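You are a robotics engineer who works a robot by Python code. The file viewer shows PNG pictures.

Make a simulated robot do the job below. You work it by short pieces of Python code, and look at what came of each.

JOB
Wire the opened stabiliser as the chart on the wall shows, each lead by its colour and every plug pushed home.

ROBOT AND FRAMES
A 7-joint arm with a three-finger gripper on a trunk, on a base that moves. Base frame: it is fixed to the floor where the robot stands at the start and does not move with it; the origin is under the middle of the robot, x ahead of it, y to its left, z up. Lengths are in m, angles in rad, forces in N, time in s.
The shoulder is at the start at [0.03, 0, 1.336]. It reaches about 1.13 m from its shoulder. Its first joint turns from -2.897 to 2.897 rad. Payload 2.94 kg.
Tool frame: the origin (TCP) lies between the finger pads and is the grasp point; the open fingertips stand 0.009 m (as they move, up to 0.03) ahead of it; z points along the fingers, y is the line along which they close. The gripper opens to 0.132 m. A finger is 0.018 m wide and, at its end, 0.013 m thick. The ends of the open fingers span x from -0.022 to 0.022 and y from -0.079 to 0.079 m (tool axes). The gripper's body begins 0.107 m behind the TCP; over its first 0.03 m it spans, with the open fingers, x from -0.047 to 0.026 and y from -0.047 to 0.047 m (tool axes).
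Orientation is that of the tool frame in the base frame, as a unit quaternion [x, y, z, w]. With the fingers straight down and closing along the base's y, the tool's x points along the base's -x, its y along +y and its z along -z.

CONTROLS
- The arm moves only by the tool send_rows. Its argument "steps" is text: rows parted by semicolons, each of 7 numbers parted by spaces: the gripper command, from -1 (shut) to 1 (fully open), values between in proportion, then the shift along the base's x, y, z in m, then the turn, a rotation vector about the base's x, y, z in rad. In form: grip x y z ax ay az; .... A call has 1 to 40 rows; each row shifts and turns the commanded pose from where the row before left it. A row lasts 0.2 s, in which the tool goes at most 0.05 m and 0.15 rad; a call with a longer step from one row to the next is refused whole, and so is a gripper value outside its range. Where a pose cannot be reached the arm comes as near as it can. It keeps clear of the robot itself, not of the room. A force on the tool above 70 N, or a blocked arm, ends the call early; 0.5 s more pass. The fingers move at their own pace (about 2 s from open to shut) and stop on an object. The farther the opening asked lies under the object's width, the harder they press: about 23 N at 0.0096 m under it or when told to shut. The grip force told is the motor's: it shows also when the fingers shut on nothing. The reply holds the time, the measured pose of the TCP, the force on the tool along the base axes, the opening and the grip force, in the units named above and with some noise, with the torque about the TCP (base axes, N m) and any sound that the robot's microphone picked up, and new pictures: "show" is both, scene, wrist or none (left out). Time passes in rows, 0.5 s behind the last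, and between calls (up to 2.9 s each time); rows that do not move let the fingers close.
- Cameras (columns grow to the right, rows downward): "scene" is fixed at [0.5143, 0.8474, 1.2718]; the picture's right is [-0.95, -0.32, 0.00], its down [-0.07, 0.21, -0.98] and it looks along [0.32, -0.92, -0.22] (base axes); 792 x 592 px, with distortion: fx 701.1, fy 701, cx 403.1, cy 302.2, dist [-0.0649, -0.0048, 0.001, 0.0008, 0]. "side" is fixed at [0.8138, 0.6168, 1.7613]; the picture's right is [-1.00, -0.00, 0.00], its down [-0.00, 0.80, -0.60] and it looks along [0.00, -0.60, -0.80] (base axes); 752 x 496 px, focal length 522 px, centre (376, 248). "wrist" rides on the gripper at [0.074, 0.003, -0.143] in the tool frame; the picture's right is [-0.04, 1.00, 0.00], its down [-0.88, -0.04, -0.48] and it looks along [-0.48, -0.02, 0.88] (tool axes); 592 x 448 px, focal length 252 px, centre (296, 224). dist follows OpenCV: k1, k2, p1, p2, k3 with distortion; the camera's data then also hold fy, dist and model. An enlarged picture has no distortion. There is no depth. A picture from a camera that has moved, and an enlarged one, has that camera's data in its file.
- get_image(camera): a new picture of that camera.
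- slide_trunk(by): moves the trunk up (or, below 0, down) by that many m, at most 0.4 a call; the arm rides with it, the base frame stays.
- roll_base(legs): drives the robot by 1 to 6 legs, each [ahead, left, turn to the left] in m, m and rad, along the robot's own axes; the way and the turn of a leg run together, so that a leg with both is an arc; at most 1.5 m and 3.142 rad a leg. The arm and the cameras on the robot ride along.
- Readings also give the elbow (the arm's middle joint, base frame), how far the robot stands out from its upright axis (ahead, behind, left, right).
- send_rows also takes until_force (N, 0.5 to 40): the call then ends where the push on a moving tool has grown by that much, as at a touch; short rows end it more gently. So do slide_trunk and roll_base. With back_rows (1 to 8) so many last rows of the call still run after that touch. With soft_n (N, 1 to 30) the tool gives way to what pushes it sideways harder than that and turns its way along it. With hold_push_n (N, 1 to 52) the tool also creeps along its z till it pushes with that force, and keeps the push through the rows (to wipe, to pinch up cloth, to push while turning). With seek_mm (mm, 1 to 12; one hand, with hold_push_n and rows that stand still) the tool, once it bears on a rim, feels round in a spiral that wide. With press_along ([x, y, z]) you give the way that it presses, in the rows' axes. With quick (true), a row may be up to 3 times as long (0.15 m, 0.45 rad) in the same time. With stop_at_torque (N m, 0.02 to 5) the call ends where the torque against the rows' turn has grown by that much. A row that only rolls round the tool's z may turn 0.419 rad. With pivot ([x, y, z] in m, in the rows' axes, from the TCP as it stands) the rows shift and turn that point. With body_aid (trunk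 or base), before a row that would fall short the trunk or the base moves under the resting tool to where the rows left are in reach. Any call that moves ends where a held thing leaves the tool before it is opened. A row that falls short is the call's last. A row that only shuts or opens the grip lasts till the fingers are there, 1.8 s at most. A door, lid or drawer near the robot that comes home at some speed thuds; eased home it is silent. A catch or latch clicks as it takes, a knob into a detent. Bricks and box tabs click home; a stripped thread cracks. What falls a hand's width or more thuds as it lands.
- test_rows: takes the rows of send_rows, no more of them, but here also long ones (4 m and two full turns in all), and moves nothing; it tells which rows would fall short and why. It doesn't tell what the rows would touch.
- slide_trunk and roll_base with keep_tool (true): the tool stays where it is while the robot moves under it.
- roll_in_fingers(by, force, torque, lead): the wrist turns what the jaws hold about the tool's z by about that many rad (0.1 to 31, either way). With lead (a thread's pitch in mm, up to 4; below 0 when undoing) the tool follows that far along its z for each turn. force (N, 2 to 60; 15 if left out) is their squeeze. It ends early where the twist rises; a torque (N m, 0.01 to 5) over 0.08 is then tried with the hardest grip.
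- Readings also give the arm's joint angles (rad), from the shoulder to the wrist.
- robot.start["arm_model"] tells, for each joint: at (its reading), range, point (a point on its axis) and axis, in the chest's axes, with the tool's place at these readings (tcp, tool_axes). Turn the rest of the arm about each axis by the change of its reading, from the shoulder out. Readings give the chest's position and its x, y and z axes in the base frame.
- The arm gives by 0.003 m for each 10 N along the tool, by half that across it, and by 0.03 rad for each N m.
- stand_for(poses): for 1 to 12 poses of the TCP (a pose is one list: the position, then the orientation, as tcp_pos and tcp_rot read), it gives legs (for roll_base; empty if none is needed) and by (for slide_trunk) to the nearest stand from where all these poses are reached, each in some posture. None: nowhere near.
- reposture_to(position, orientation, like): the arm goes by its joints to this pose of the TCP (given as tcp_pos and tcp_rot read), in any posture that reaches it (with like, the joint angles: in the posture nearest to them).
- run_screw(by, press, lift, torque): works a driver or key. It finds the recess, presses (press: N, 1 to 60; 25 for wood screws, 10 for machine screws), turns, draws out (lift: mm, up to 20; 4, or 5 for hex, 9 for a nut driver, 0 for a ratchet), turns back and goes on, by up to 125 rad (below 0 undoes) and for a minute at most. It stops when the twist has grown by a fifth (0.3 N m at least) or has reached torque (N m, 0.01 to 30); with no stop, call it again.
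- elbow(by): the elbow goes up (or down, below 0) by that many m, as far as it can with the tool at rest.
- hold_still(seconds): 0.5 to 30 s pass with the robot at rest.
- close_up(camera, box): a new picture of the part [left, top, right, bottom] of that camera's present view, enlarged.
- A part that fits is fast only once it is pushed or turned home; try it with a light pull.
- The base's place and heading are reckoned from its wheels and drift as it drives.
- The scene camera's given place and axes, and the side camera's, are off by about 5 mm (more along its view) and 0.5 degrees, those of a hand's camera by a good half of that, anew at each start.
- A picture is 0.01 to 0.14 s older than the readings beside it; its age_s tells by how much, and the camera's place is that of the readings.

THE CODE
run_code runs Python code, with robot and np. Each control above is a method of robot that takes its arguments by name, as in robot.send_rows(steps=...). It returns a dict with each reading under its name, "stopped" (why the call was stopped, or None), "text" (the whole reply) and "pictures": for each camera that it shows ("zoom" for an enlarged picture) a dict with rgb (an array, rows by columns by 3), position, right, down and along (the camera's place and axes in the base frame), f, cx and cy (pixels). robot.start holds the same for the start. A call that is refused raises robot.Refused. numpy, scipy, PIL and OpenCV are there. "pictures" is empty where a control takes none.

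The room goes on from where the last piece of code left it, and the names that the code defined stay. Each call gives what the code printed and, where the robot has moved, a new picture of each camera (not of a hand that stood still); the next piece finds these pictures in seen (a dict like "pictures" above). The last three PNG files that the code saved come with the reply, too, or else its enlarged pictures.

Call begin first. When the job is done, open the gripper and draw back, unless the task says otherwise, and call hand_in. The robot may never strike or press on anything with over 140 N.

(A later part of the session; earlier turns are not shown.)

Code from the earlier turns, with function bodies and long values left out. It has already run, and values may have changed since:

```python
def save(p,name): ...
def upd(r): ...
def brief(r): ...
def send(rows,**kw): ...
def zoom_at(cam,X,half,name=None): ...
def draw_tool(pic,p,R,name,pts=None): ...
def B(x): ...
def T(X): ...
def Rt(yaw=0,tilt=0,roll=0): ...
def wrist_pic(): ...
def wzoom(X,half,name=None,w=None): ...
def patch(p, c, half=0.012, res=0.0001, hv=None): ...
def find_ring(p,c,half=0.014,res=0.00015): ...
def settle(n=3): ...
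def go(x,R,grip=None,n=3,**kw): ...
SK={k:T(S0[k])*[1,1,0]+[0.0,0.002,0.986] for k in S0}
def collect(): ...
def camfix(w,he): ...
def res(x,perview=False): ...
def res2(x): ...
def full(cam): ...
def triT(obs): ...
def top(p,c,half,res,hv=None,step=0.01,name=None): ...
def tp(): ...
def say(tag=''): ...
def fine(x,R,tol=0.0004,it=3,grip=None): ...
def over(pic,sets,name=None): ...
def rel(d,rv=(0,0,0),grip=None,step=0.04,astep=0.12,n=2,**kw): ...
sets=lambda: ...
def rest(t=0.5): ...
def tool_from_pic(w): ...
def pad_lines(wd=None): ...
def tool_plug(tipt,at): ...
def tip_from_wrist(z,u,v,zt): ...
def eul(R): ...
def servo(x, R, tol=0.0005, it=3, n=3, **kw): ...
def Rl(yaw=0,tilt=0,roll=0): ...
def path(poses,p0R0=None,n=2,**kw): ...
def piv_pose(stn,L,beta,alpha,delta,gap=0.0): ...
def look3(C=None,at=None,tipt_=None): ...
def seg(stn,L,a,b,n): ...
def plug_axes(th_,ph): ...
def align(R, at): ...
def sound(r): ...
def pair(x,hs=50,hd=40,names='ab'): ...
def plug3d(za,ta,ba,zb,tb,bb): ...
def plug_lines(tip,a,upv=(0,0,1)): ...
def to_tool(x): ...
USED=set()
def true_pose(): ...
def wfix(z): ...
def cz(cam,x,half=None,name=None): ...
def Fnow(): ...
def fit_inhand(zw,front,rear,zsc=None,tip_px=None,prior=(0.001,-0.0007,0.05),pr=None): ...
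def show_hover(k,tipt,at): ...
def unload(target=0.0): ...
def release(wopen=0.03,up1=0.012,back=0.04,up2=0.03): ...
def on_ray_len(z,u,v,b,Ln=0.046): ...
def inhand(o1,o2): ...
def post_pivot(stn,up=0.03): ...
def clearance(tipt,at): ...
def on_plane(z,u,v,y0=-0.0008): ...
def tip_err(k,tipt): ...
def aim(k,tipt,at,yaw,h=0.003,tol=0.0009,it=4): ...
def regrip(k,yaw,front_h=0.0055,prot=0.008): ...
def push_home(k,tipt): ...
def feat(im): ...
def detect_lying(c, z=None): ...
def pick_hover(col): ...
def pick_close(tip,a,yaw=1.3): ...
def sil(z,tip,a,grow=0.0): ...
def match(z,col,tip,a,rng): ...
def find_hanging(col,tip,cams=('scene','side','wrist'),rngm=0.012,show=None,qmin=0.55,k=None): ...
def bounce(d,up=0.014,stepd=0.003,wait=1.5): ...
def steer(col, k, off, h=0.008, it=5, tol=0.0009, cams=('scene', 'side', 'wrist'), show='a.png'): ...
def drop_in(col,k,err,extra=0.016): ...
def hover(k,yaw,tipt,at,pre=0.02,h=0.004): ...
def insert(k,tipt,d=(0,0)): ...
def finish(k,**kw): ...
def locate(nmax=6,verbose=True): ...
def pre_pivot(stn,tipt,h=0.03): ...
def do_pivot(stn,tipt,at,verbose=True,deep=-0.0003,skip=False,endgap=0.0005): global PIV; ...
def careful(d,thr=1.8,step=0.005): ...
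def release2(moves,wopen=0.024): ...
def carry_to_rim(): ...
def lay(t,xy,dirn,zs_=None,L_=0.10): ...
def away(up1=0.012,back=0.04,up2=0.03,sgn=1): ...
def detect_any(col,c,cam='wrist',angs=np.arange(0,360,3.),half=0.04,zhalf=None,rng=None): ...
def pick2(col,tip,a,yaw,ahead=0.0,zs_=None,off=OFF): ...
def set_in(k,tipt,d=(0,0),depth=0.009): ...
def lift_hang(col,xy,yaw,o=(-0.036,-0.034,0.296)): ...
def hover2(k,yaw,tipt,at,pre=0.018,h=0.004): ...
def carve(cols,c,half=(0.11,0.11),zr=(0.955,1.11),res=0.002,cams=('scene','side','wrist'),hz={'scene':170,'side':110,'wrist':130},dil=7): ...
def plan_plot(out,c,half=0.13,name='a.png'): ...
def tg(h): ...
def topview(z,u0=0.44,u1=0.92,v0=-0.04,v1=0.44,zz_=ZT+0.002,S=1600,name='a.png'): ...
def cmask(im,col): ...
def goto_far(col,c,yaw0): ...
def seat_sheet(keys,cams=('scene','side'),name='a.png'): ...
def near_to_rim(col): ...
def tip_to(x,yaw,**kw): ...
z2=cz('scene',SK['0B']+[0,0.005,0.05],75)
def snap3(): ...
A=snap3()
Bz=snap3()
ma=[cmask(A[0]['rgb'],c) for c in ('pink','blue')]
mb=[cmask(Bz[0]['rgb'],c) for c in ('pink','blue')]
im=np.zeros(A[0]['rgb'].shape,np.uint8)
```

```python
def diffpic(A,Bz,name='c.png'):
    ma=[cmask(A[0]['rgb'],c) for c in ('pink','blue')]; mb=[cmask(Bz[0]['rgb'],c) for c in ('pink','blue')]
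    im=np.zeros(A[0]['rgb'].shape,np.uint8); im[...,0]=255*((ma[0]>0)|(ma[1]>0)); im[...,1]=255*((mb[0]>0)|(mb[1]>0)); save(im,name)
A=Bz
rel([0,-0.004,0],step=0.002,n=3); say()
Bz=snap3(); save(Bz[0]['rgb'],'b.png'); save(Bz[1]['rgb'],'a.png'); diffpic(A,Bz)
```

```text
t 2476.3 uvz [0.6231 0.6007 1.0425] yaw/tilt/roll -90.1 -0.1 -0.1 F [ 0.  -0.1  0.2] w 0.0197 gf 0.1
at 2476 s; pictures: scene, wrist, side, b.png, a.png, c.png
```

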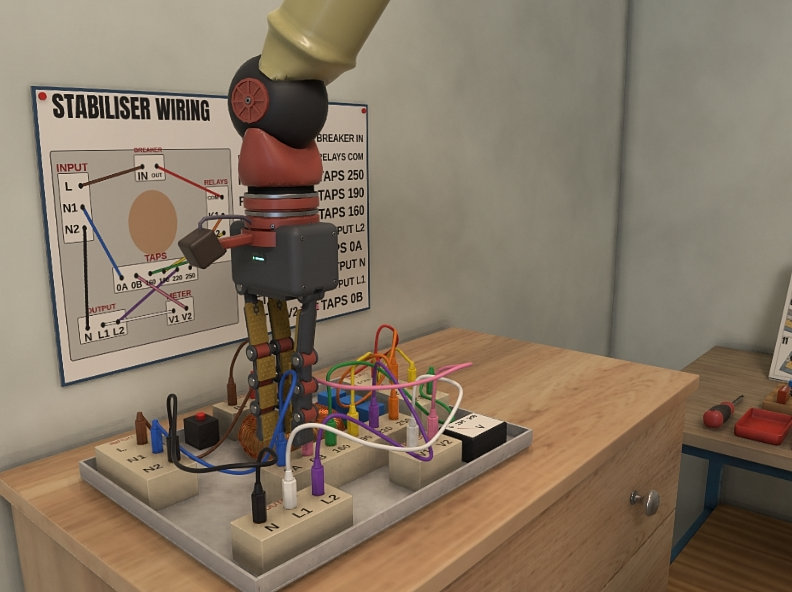

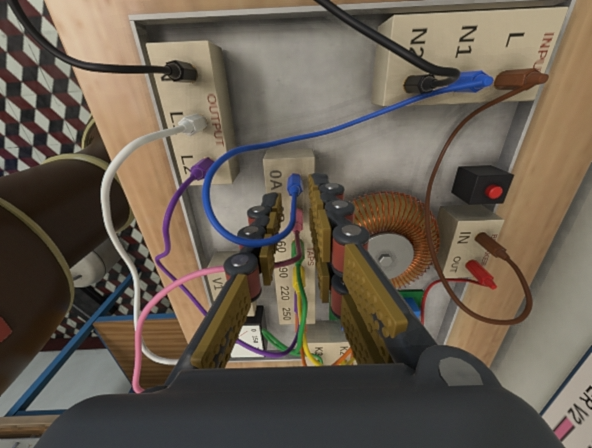

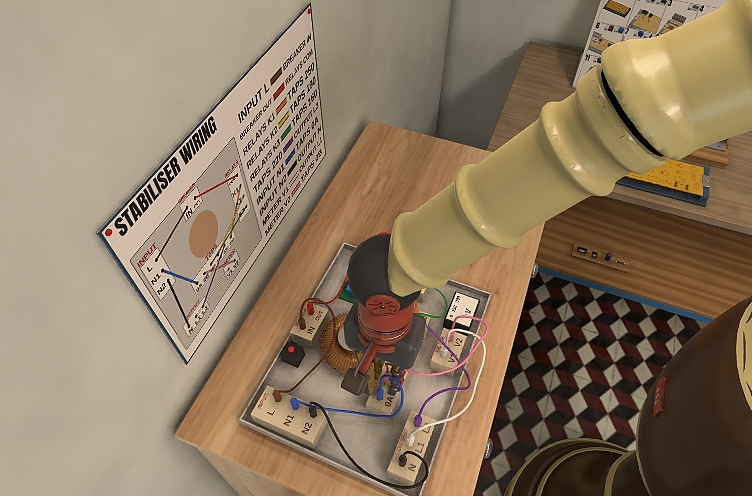

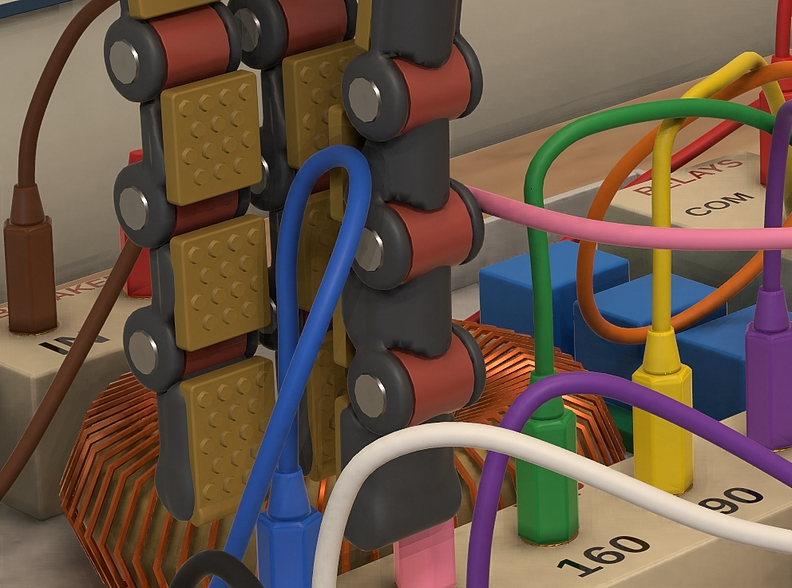

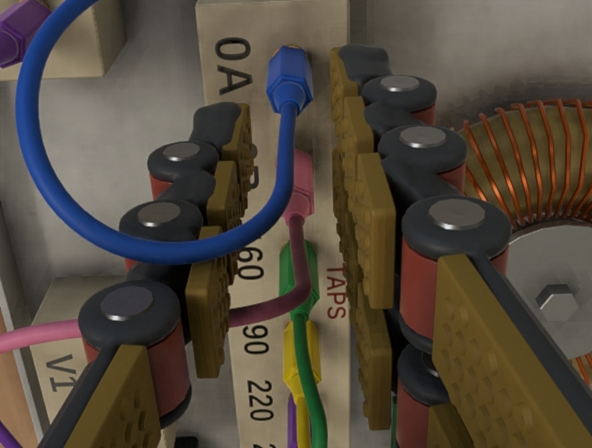

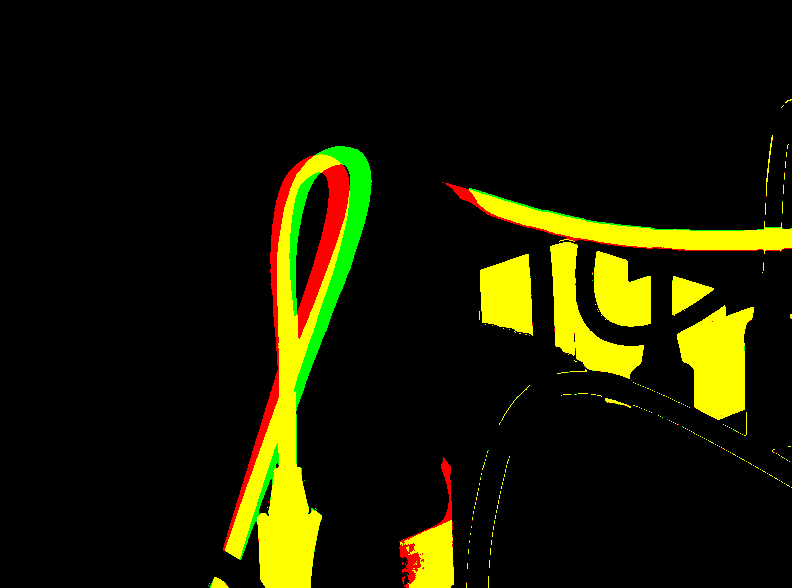

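```python
A=Bz
ok=careful([0,0.0025,0.0],thr=2.0,step=0.003) and careful([0,0,0.0065],thr=1.5,step=0.003); say()
for tgt in [(0.627,0.599,1.0495),(0.632,0.597,1.0495),(0.640,0.5965,1.0495)]:
    if not ok: break
    ok=careful(np.array(tgt)-tp()[0],thr=1.8,step=0.002); say()
settle(2)
Bz=snap3(); save(Bz[0]['rgb'],'b.png'); save(Bz[1]['rgb'],'a.png'); diffpic(A,Bz)
```

```text
t 2478.0 uvz [0.624  0.6018 1.0491] yaw/tilt/roll -90.1 -0.1 -0.1 F [0.5 0.5 0.5] w 0.0197 gf 0.0 
 t 2479.0 uvz [0.6258 0.5994 1.0502] yaw/tilt/roll -90.1 -0.1 -0.1 F [-0.9 -0.7 -0.4] w 0.0197 gf 0.0 
 t 2480.1 uvz [0.633  0.5973 1.0489] yaw/tilt/roll -90.1 0.1 -0.1 F [0.2 0.2 0.4] w 0.0197 gf 0.0 
 t 2481.3 uvz [0.6394 0.5981 1.0491] yaw/tilt/roll -90.1 -0.1 -0.1 F [ 0.5 -0.1  0.7] w 0.0197 gf 0.1
at 2482 s; pictures: scene, wrist, side, b.png, a.png, c.png
```

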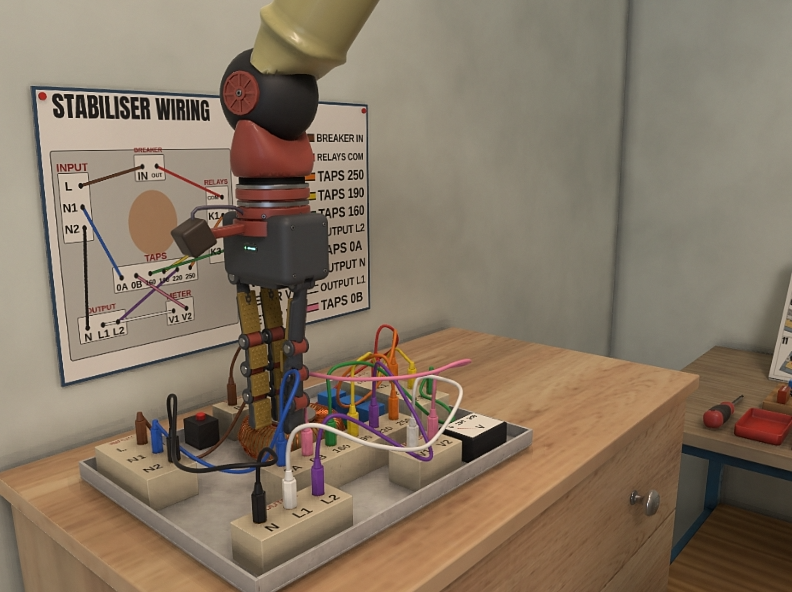

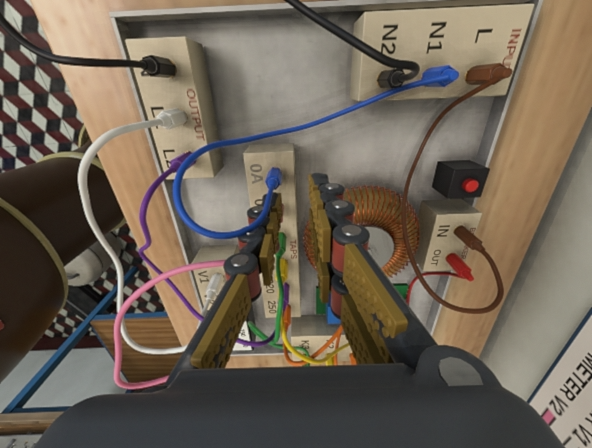

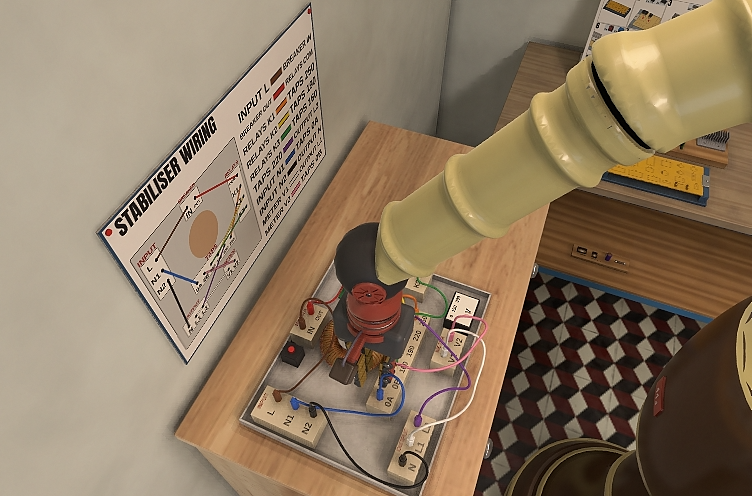

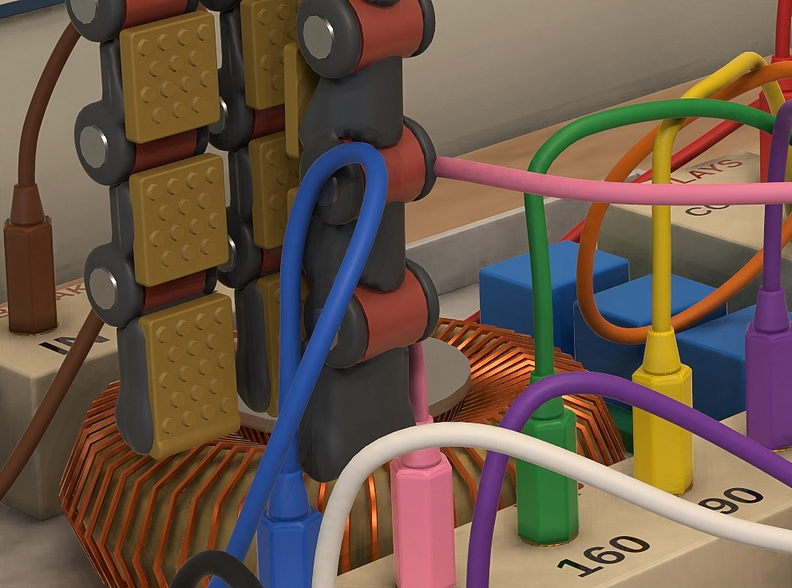

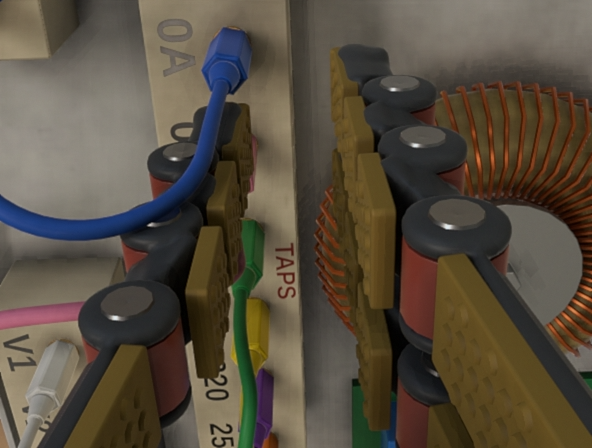

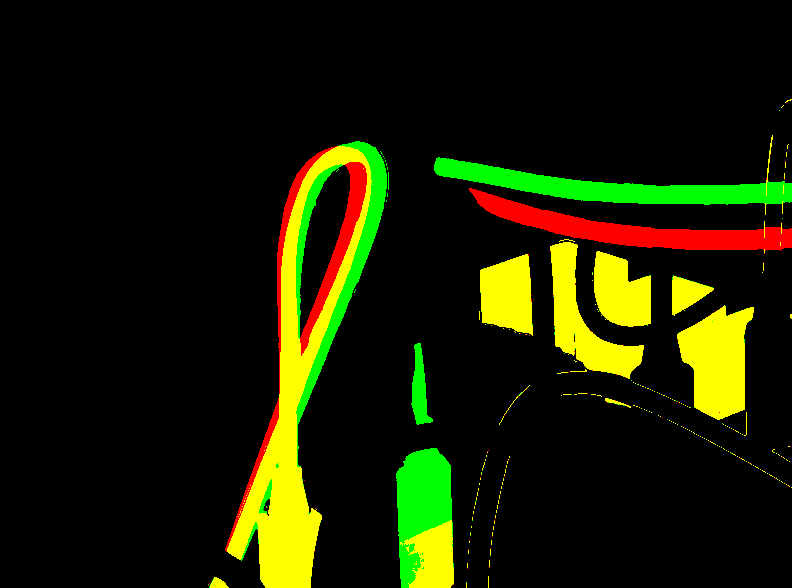

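```python
A=Bz
for tgt in [(0.646,0.598,1.0485),(0.652,0.600,1.0485)]:
    ok=careful(np.array(tgt)-tp()[0],thr=1.8,step=0.002); say()
    if not ok: break
settle(2)
Bz=snap3(); save(Bz[0]['rgb'],'b.png'); save(Bz[2]['rgb'],'a.png'); diffpic(A,Bz)
```

```text
t 2483.1 uvz [0.6453 0.5964 1.0488] yaw/tilt/roll -90.1 -0.1 -0.1 F [0.3 0.8 0.1] w 0.0197 gf 0.0 
 t 2484.4 uvz [0.6529 0.6008 1.0481] yaw/tilt/roll -90.1 0.1 -0.1 F [-0.1  0.3  0. ] w 0.0197 gf 0.0
at 2485 s; pictures: scene, wrist, side, b.png, a.png, c.png
```

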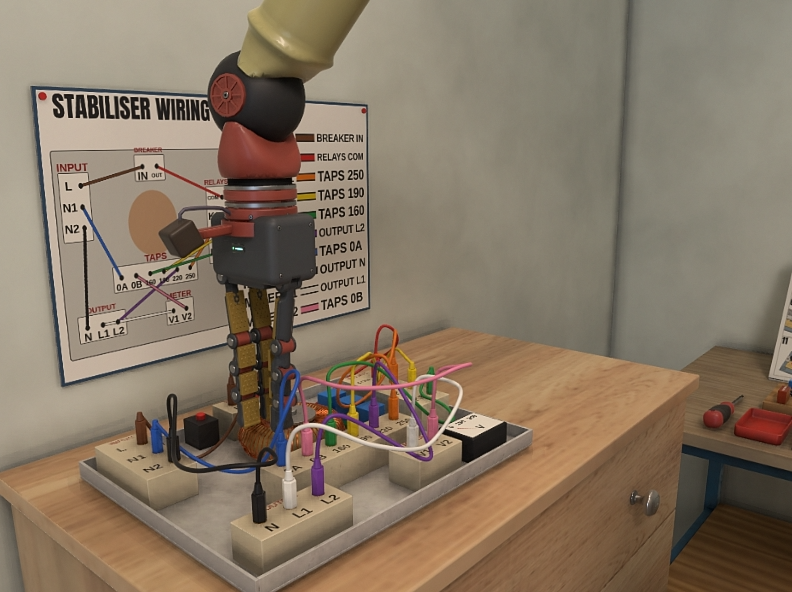

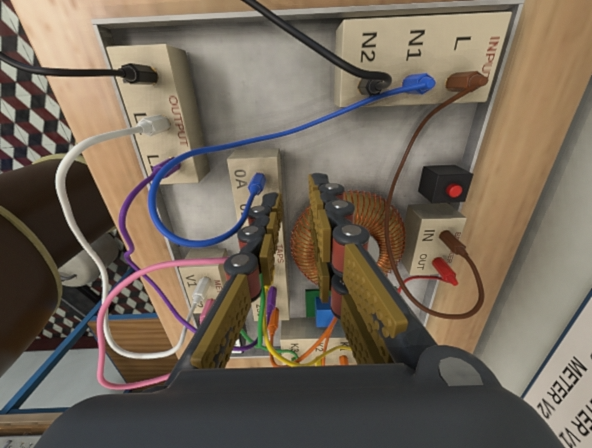

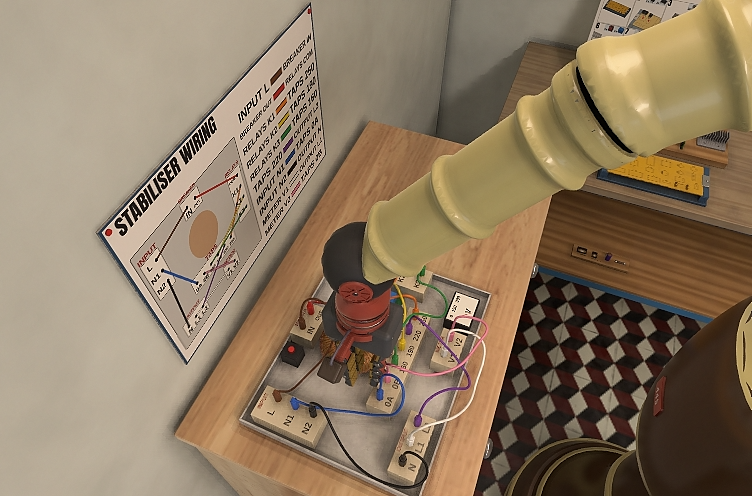

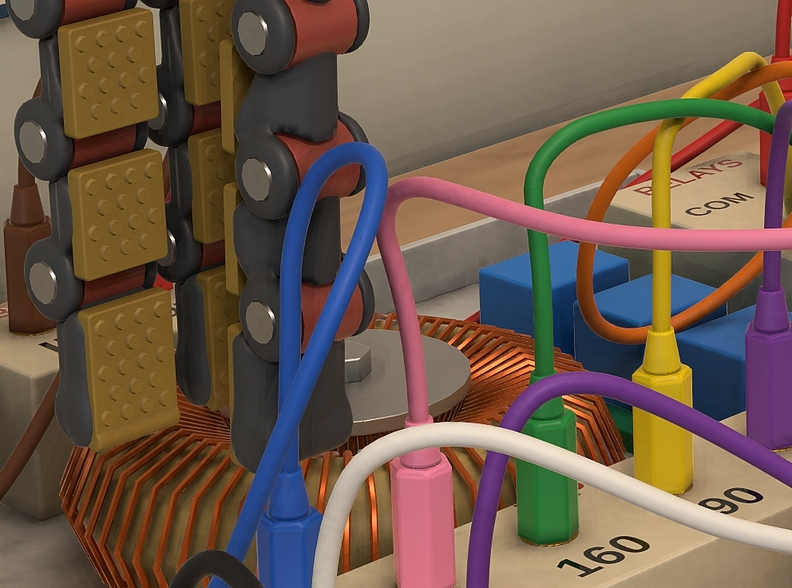

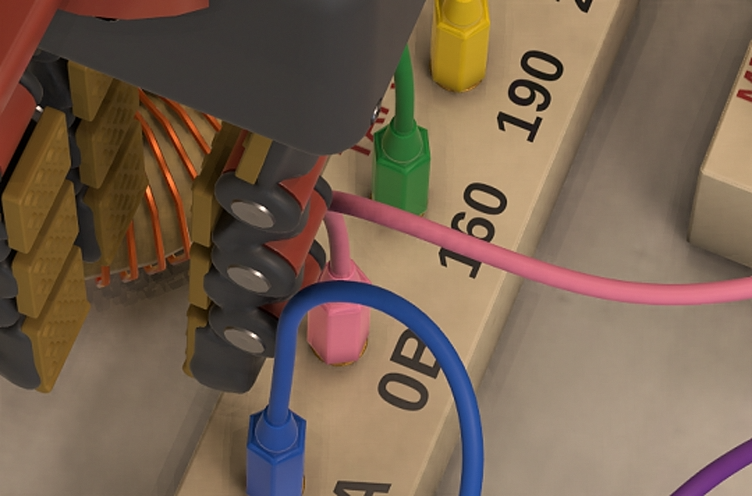

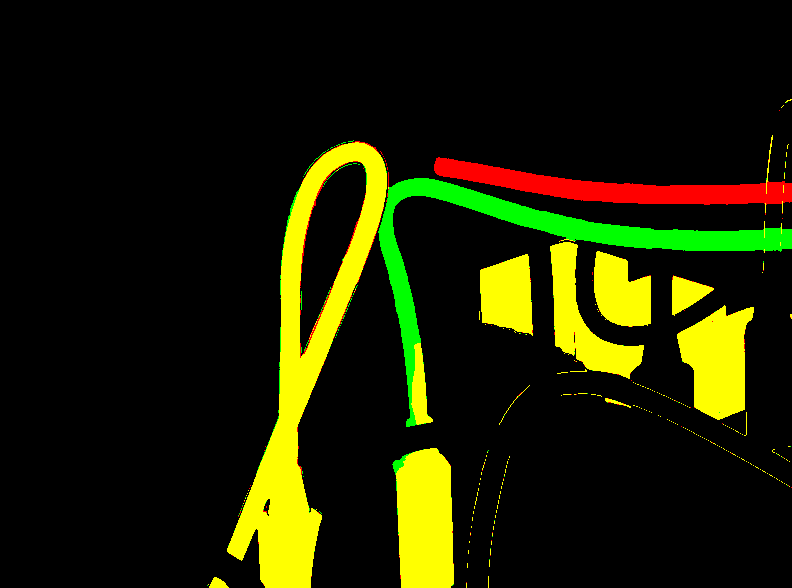

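```python
ok=careful([0.007,-0.001,0.002],thr=1.8,step=0.003) and careful([0,0,0.13],thr=1.5,step=0.008); say()
if ok:
    go([0.62,0.55,1.23],Rt(-45),step=0.02,astep=0.12,n=0)
    go([0.58,0.30,1.25],Rt(0),step=0.025,astep=0.12,n=3); say()
    print(sorted(SK.keys()), sorted(set(SK)-USED))
    seat_sheet(['0A','0B','160','190','220','250'],name='a.png')
    seat_sheet(['V1','V2','COM','K1','K2','K3'],name='b.png')
    seat_sheet(['L','N1','N2','IN','OUT','N','L1','L2'],name='c.png')
```

```text
t 2491.6 uvz [0.6599 0.5995 1.1786] yaw/tilt/roll -90.1 -0.1 -0.1 F [-0.1 -1.1  0.3] w 0.0197 gf 0.0 
 t 2497.0 uvz [0.582  0.3002 1.2495] yaw/tilt/roll 0.1 0.1 -0.1 F [-0.2 -0.4  0. ] w 0.0197 gf 0.1 
['0A', '0B', '160', '190', '220', '250', 'COM', 'IN', 'K1', 'K2', 'K3', 'L', 'L1', 'L2', 'N', 'N1', 'N2', 'OUT', 'V1', 'V2'] []
at 2497 s; pictures: scene, wrist, side, a.png, b.png, c.png
```

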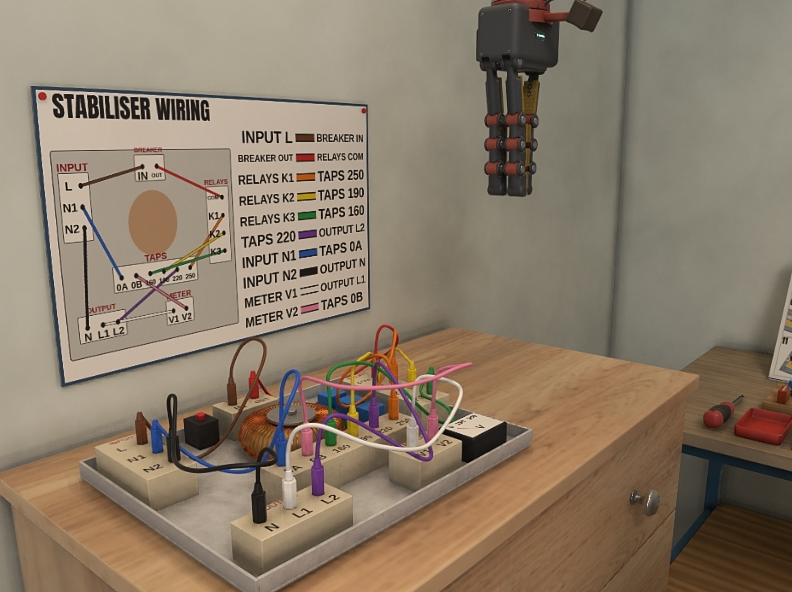

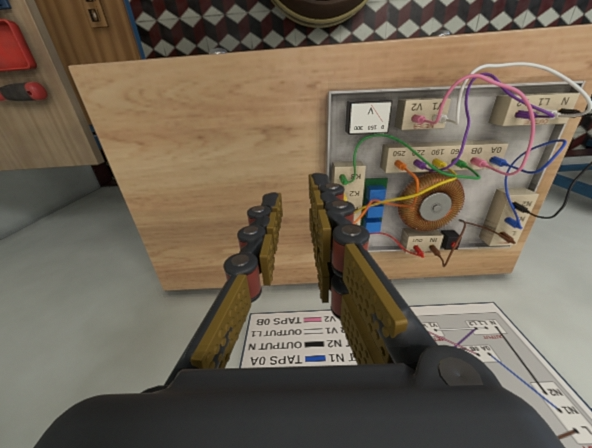

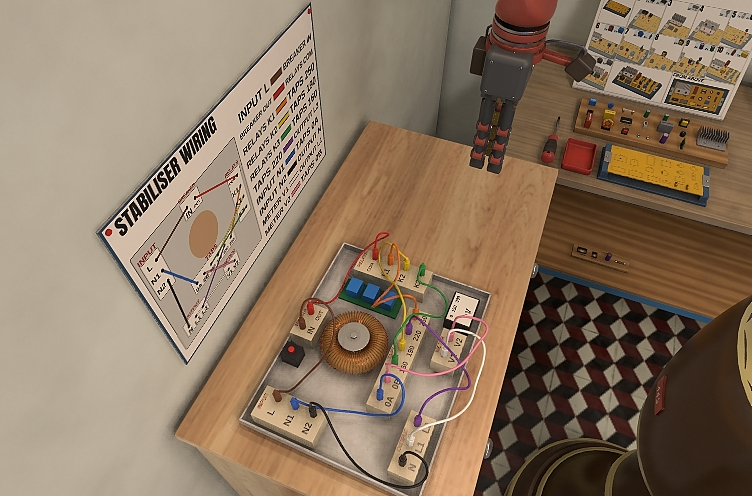

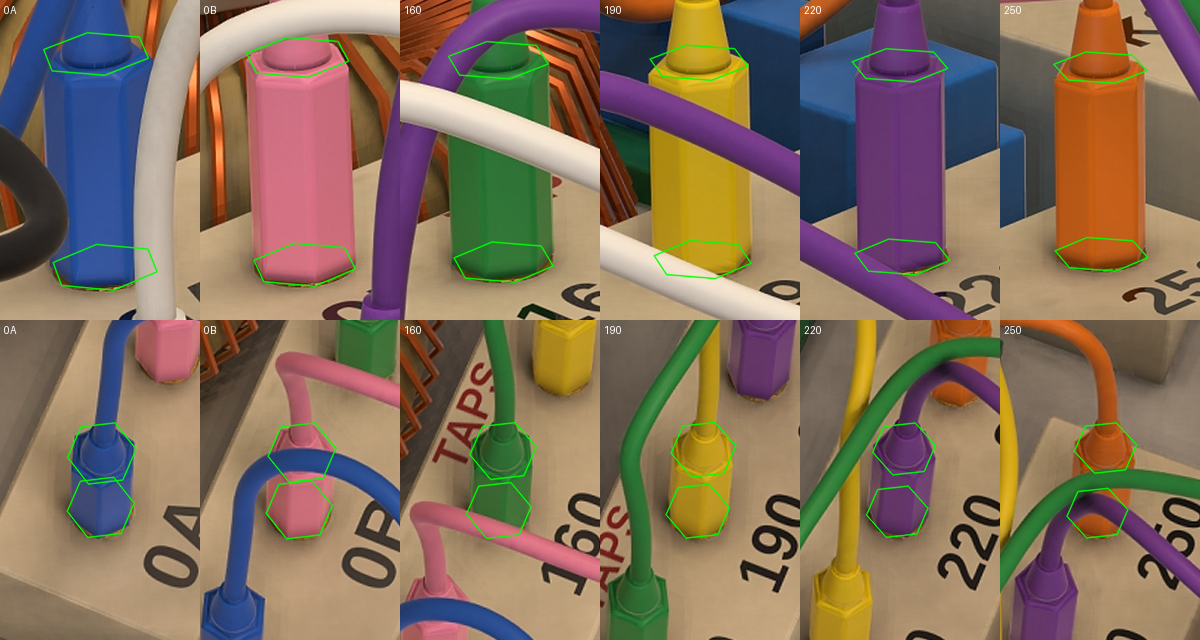

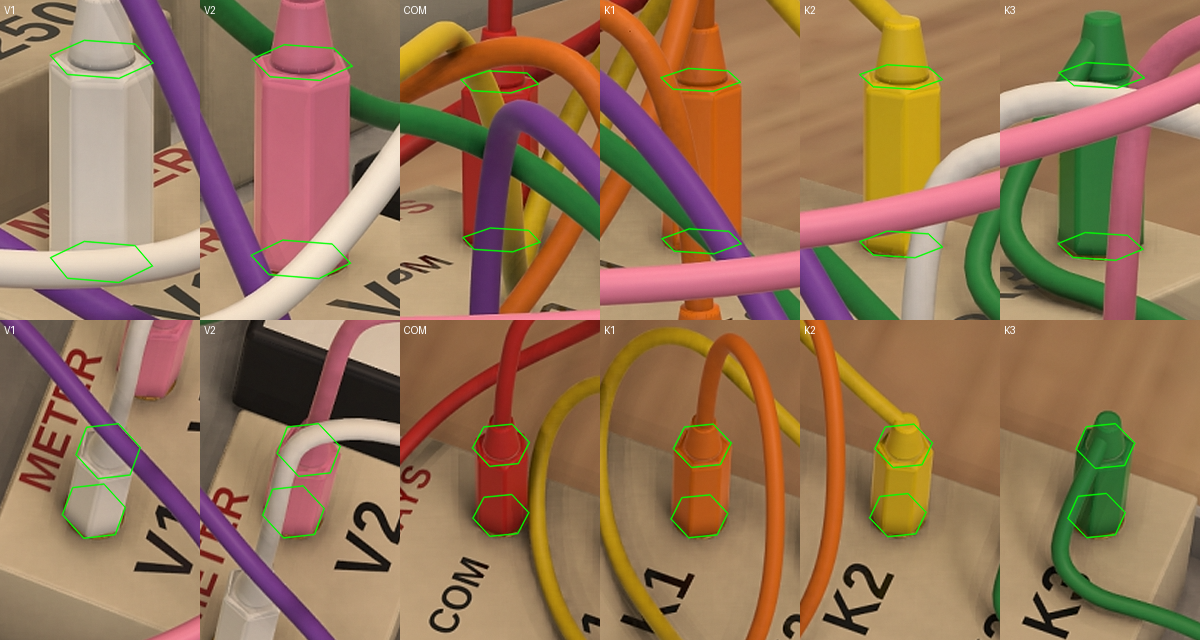

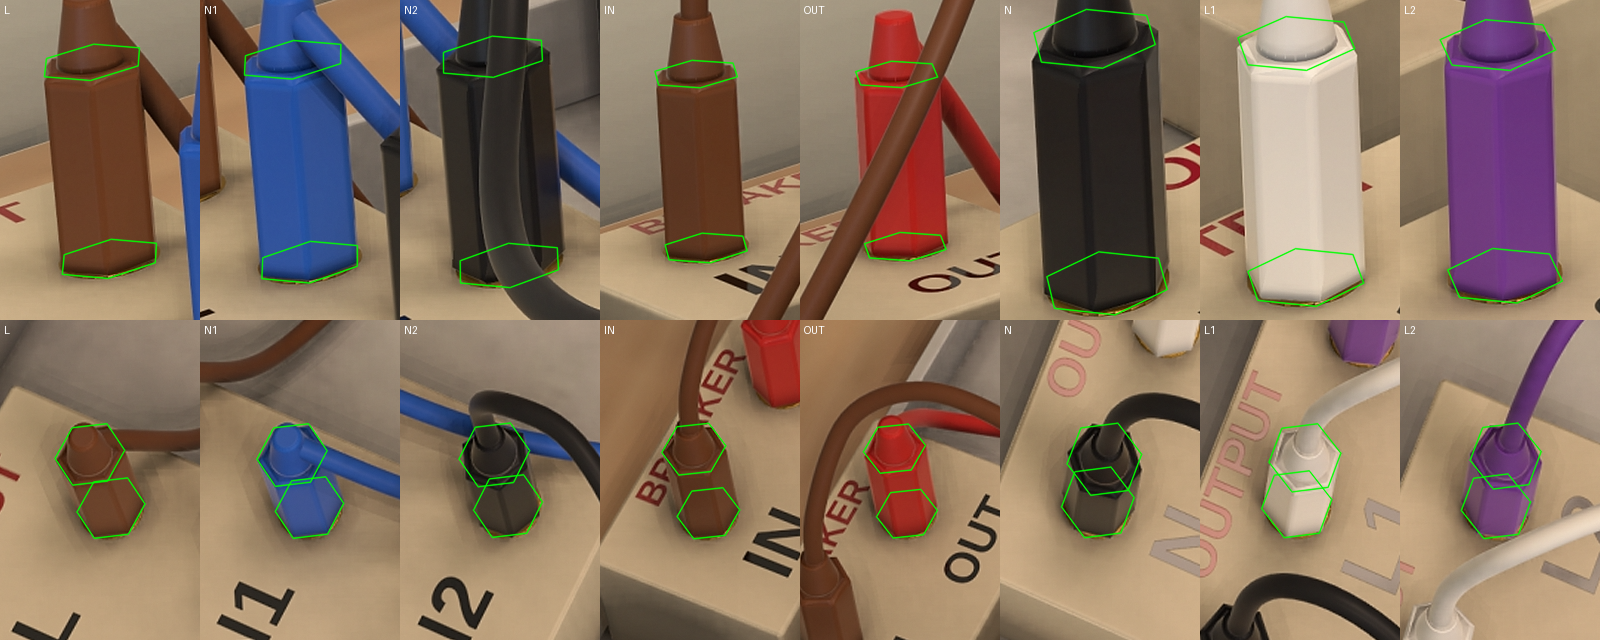

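```python
go([0.52,0.22,1.30],Rt(0),step=0.025,n=0,grip=1.0); send([[1,0,0,0,0,0,0]]*6)
r=robot.hold_still(seconds=5); print(r['text'][:400])
z=robot.close_up(camera='scene',box=[20,80,400,390]); save(z['pictures']['zoom']['rgb'],'a.png')
z=robot.close_up(camera='side',box=[220,220,520,496]); save(z['pictures']['zoom']['rgb'],'b.png')
z=robot.close_up(camera='scene',box=[110,300,510,570]); save(z['pictures']['zoom']['rgb'],'c.png')
```

```text
time_s: 2504.8
tcp_pos: [0.5652, -0.0002, 1.2989]
tcp_rot: [0.2, 0.98, -0.002, -0.002]
ft_force: [-0.2, -0.6, 0.4]
mean force: [0.07, 0.12, -0.03]
ft_torque: [0.04, -0.01, 0.05]
grip_width: 0.132
finger_force: 0.0
joint angles: [0.414, 0.0, 0.44, 1.669, -0.003, 1.03, -0.407]
elbow: [0.3016, 0.2772, 1.7448]
trunk travel left (down, up): [-0.403, 0.137]
robot x, y, heading: [0.1806, 0.3785, -0.399]
at 2505 s; pictures: scene, wrist, side, a.png, b.png, c.png
```

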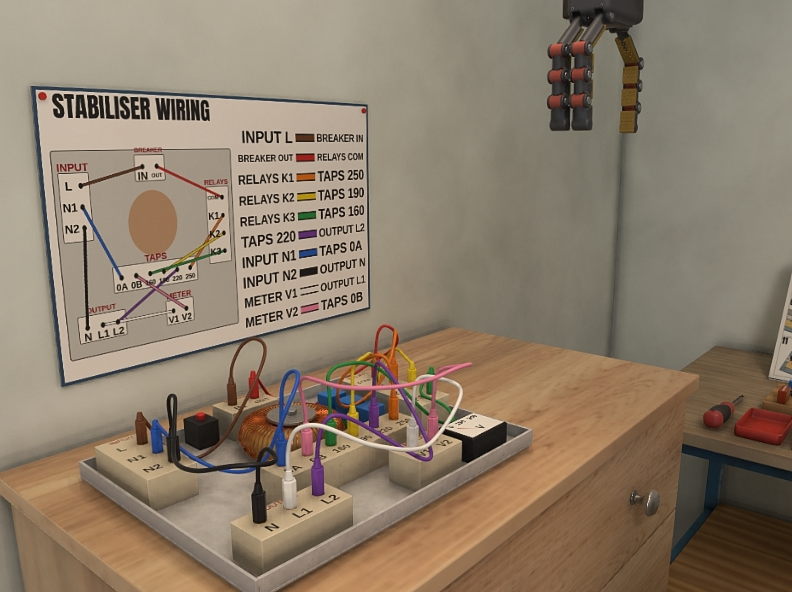

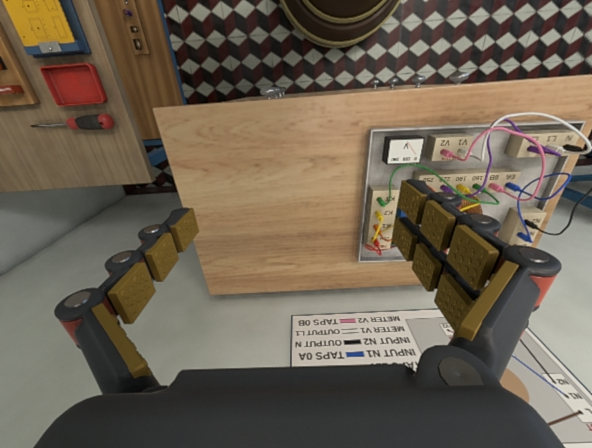

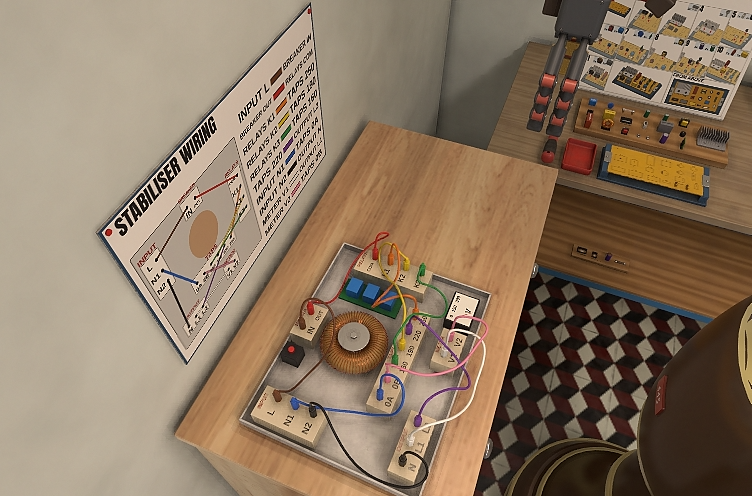

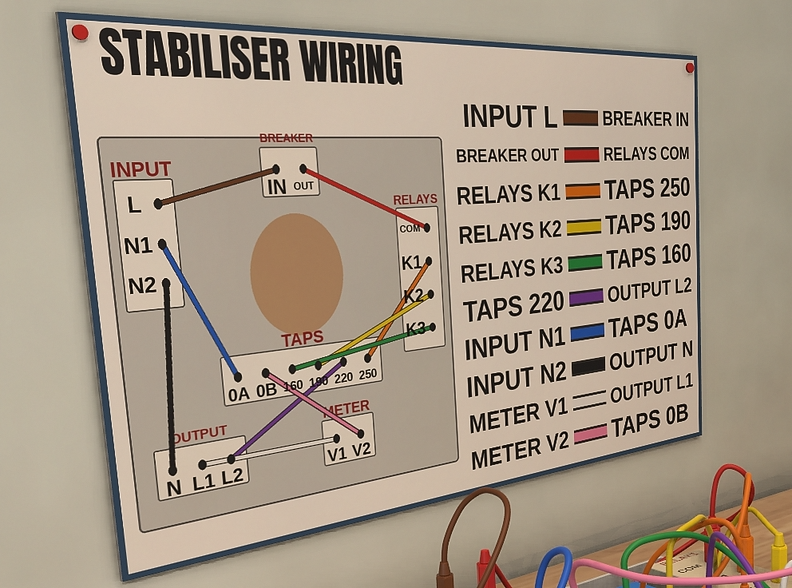

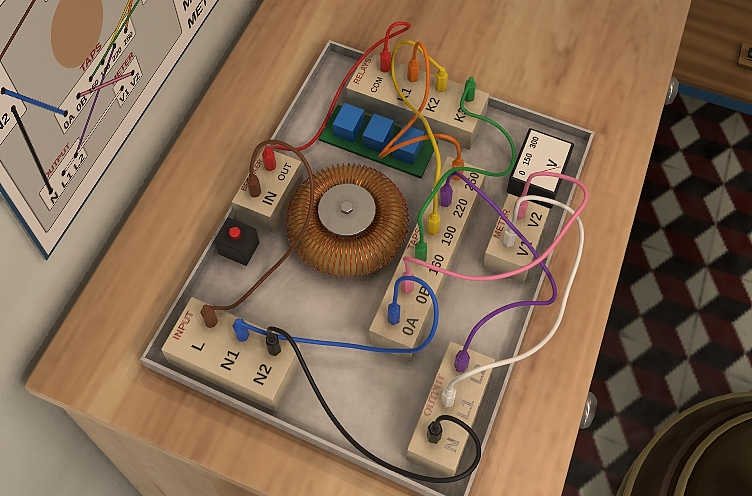

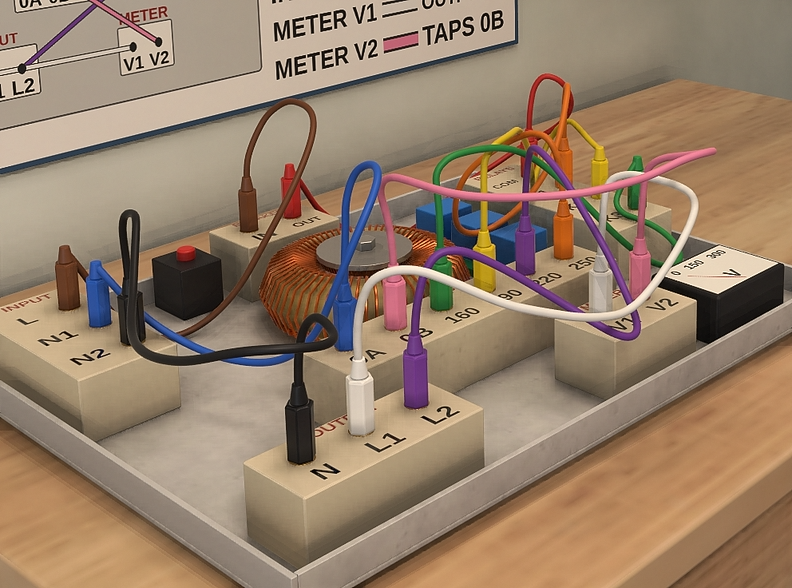

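Request:
hand_in()

```text
Handed in.
```

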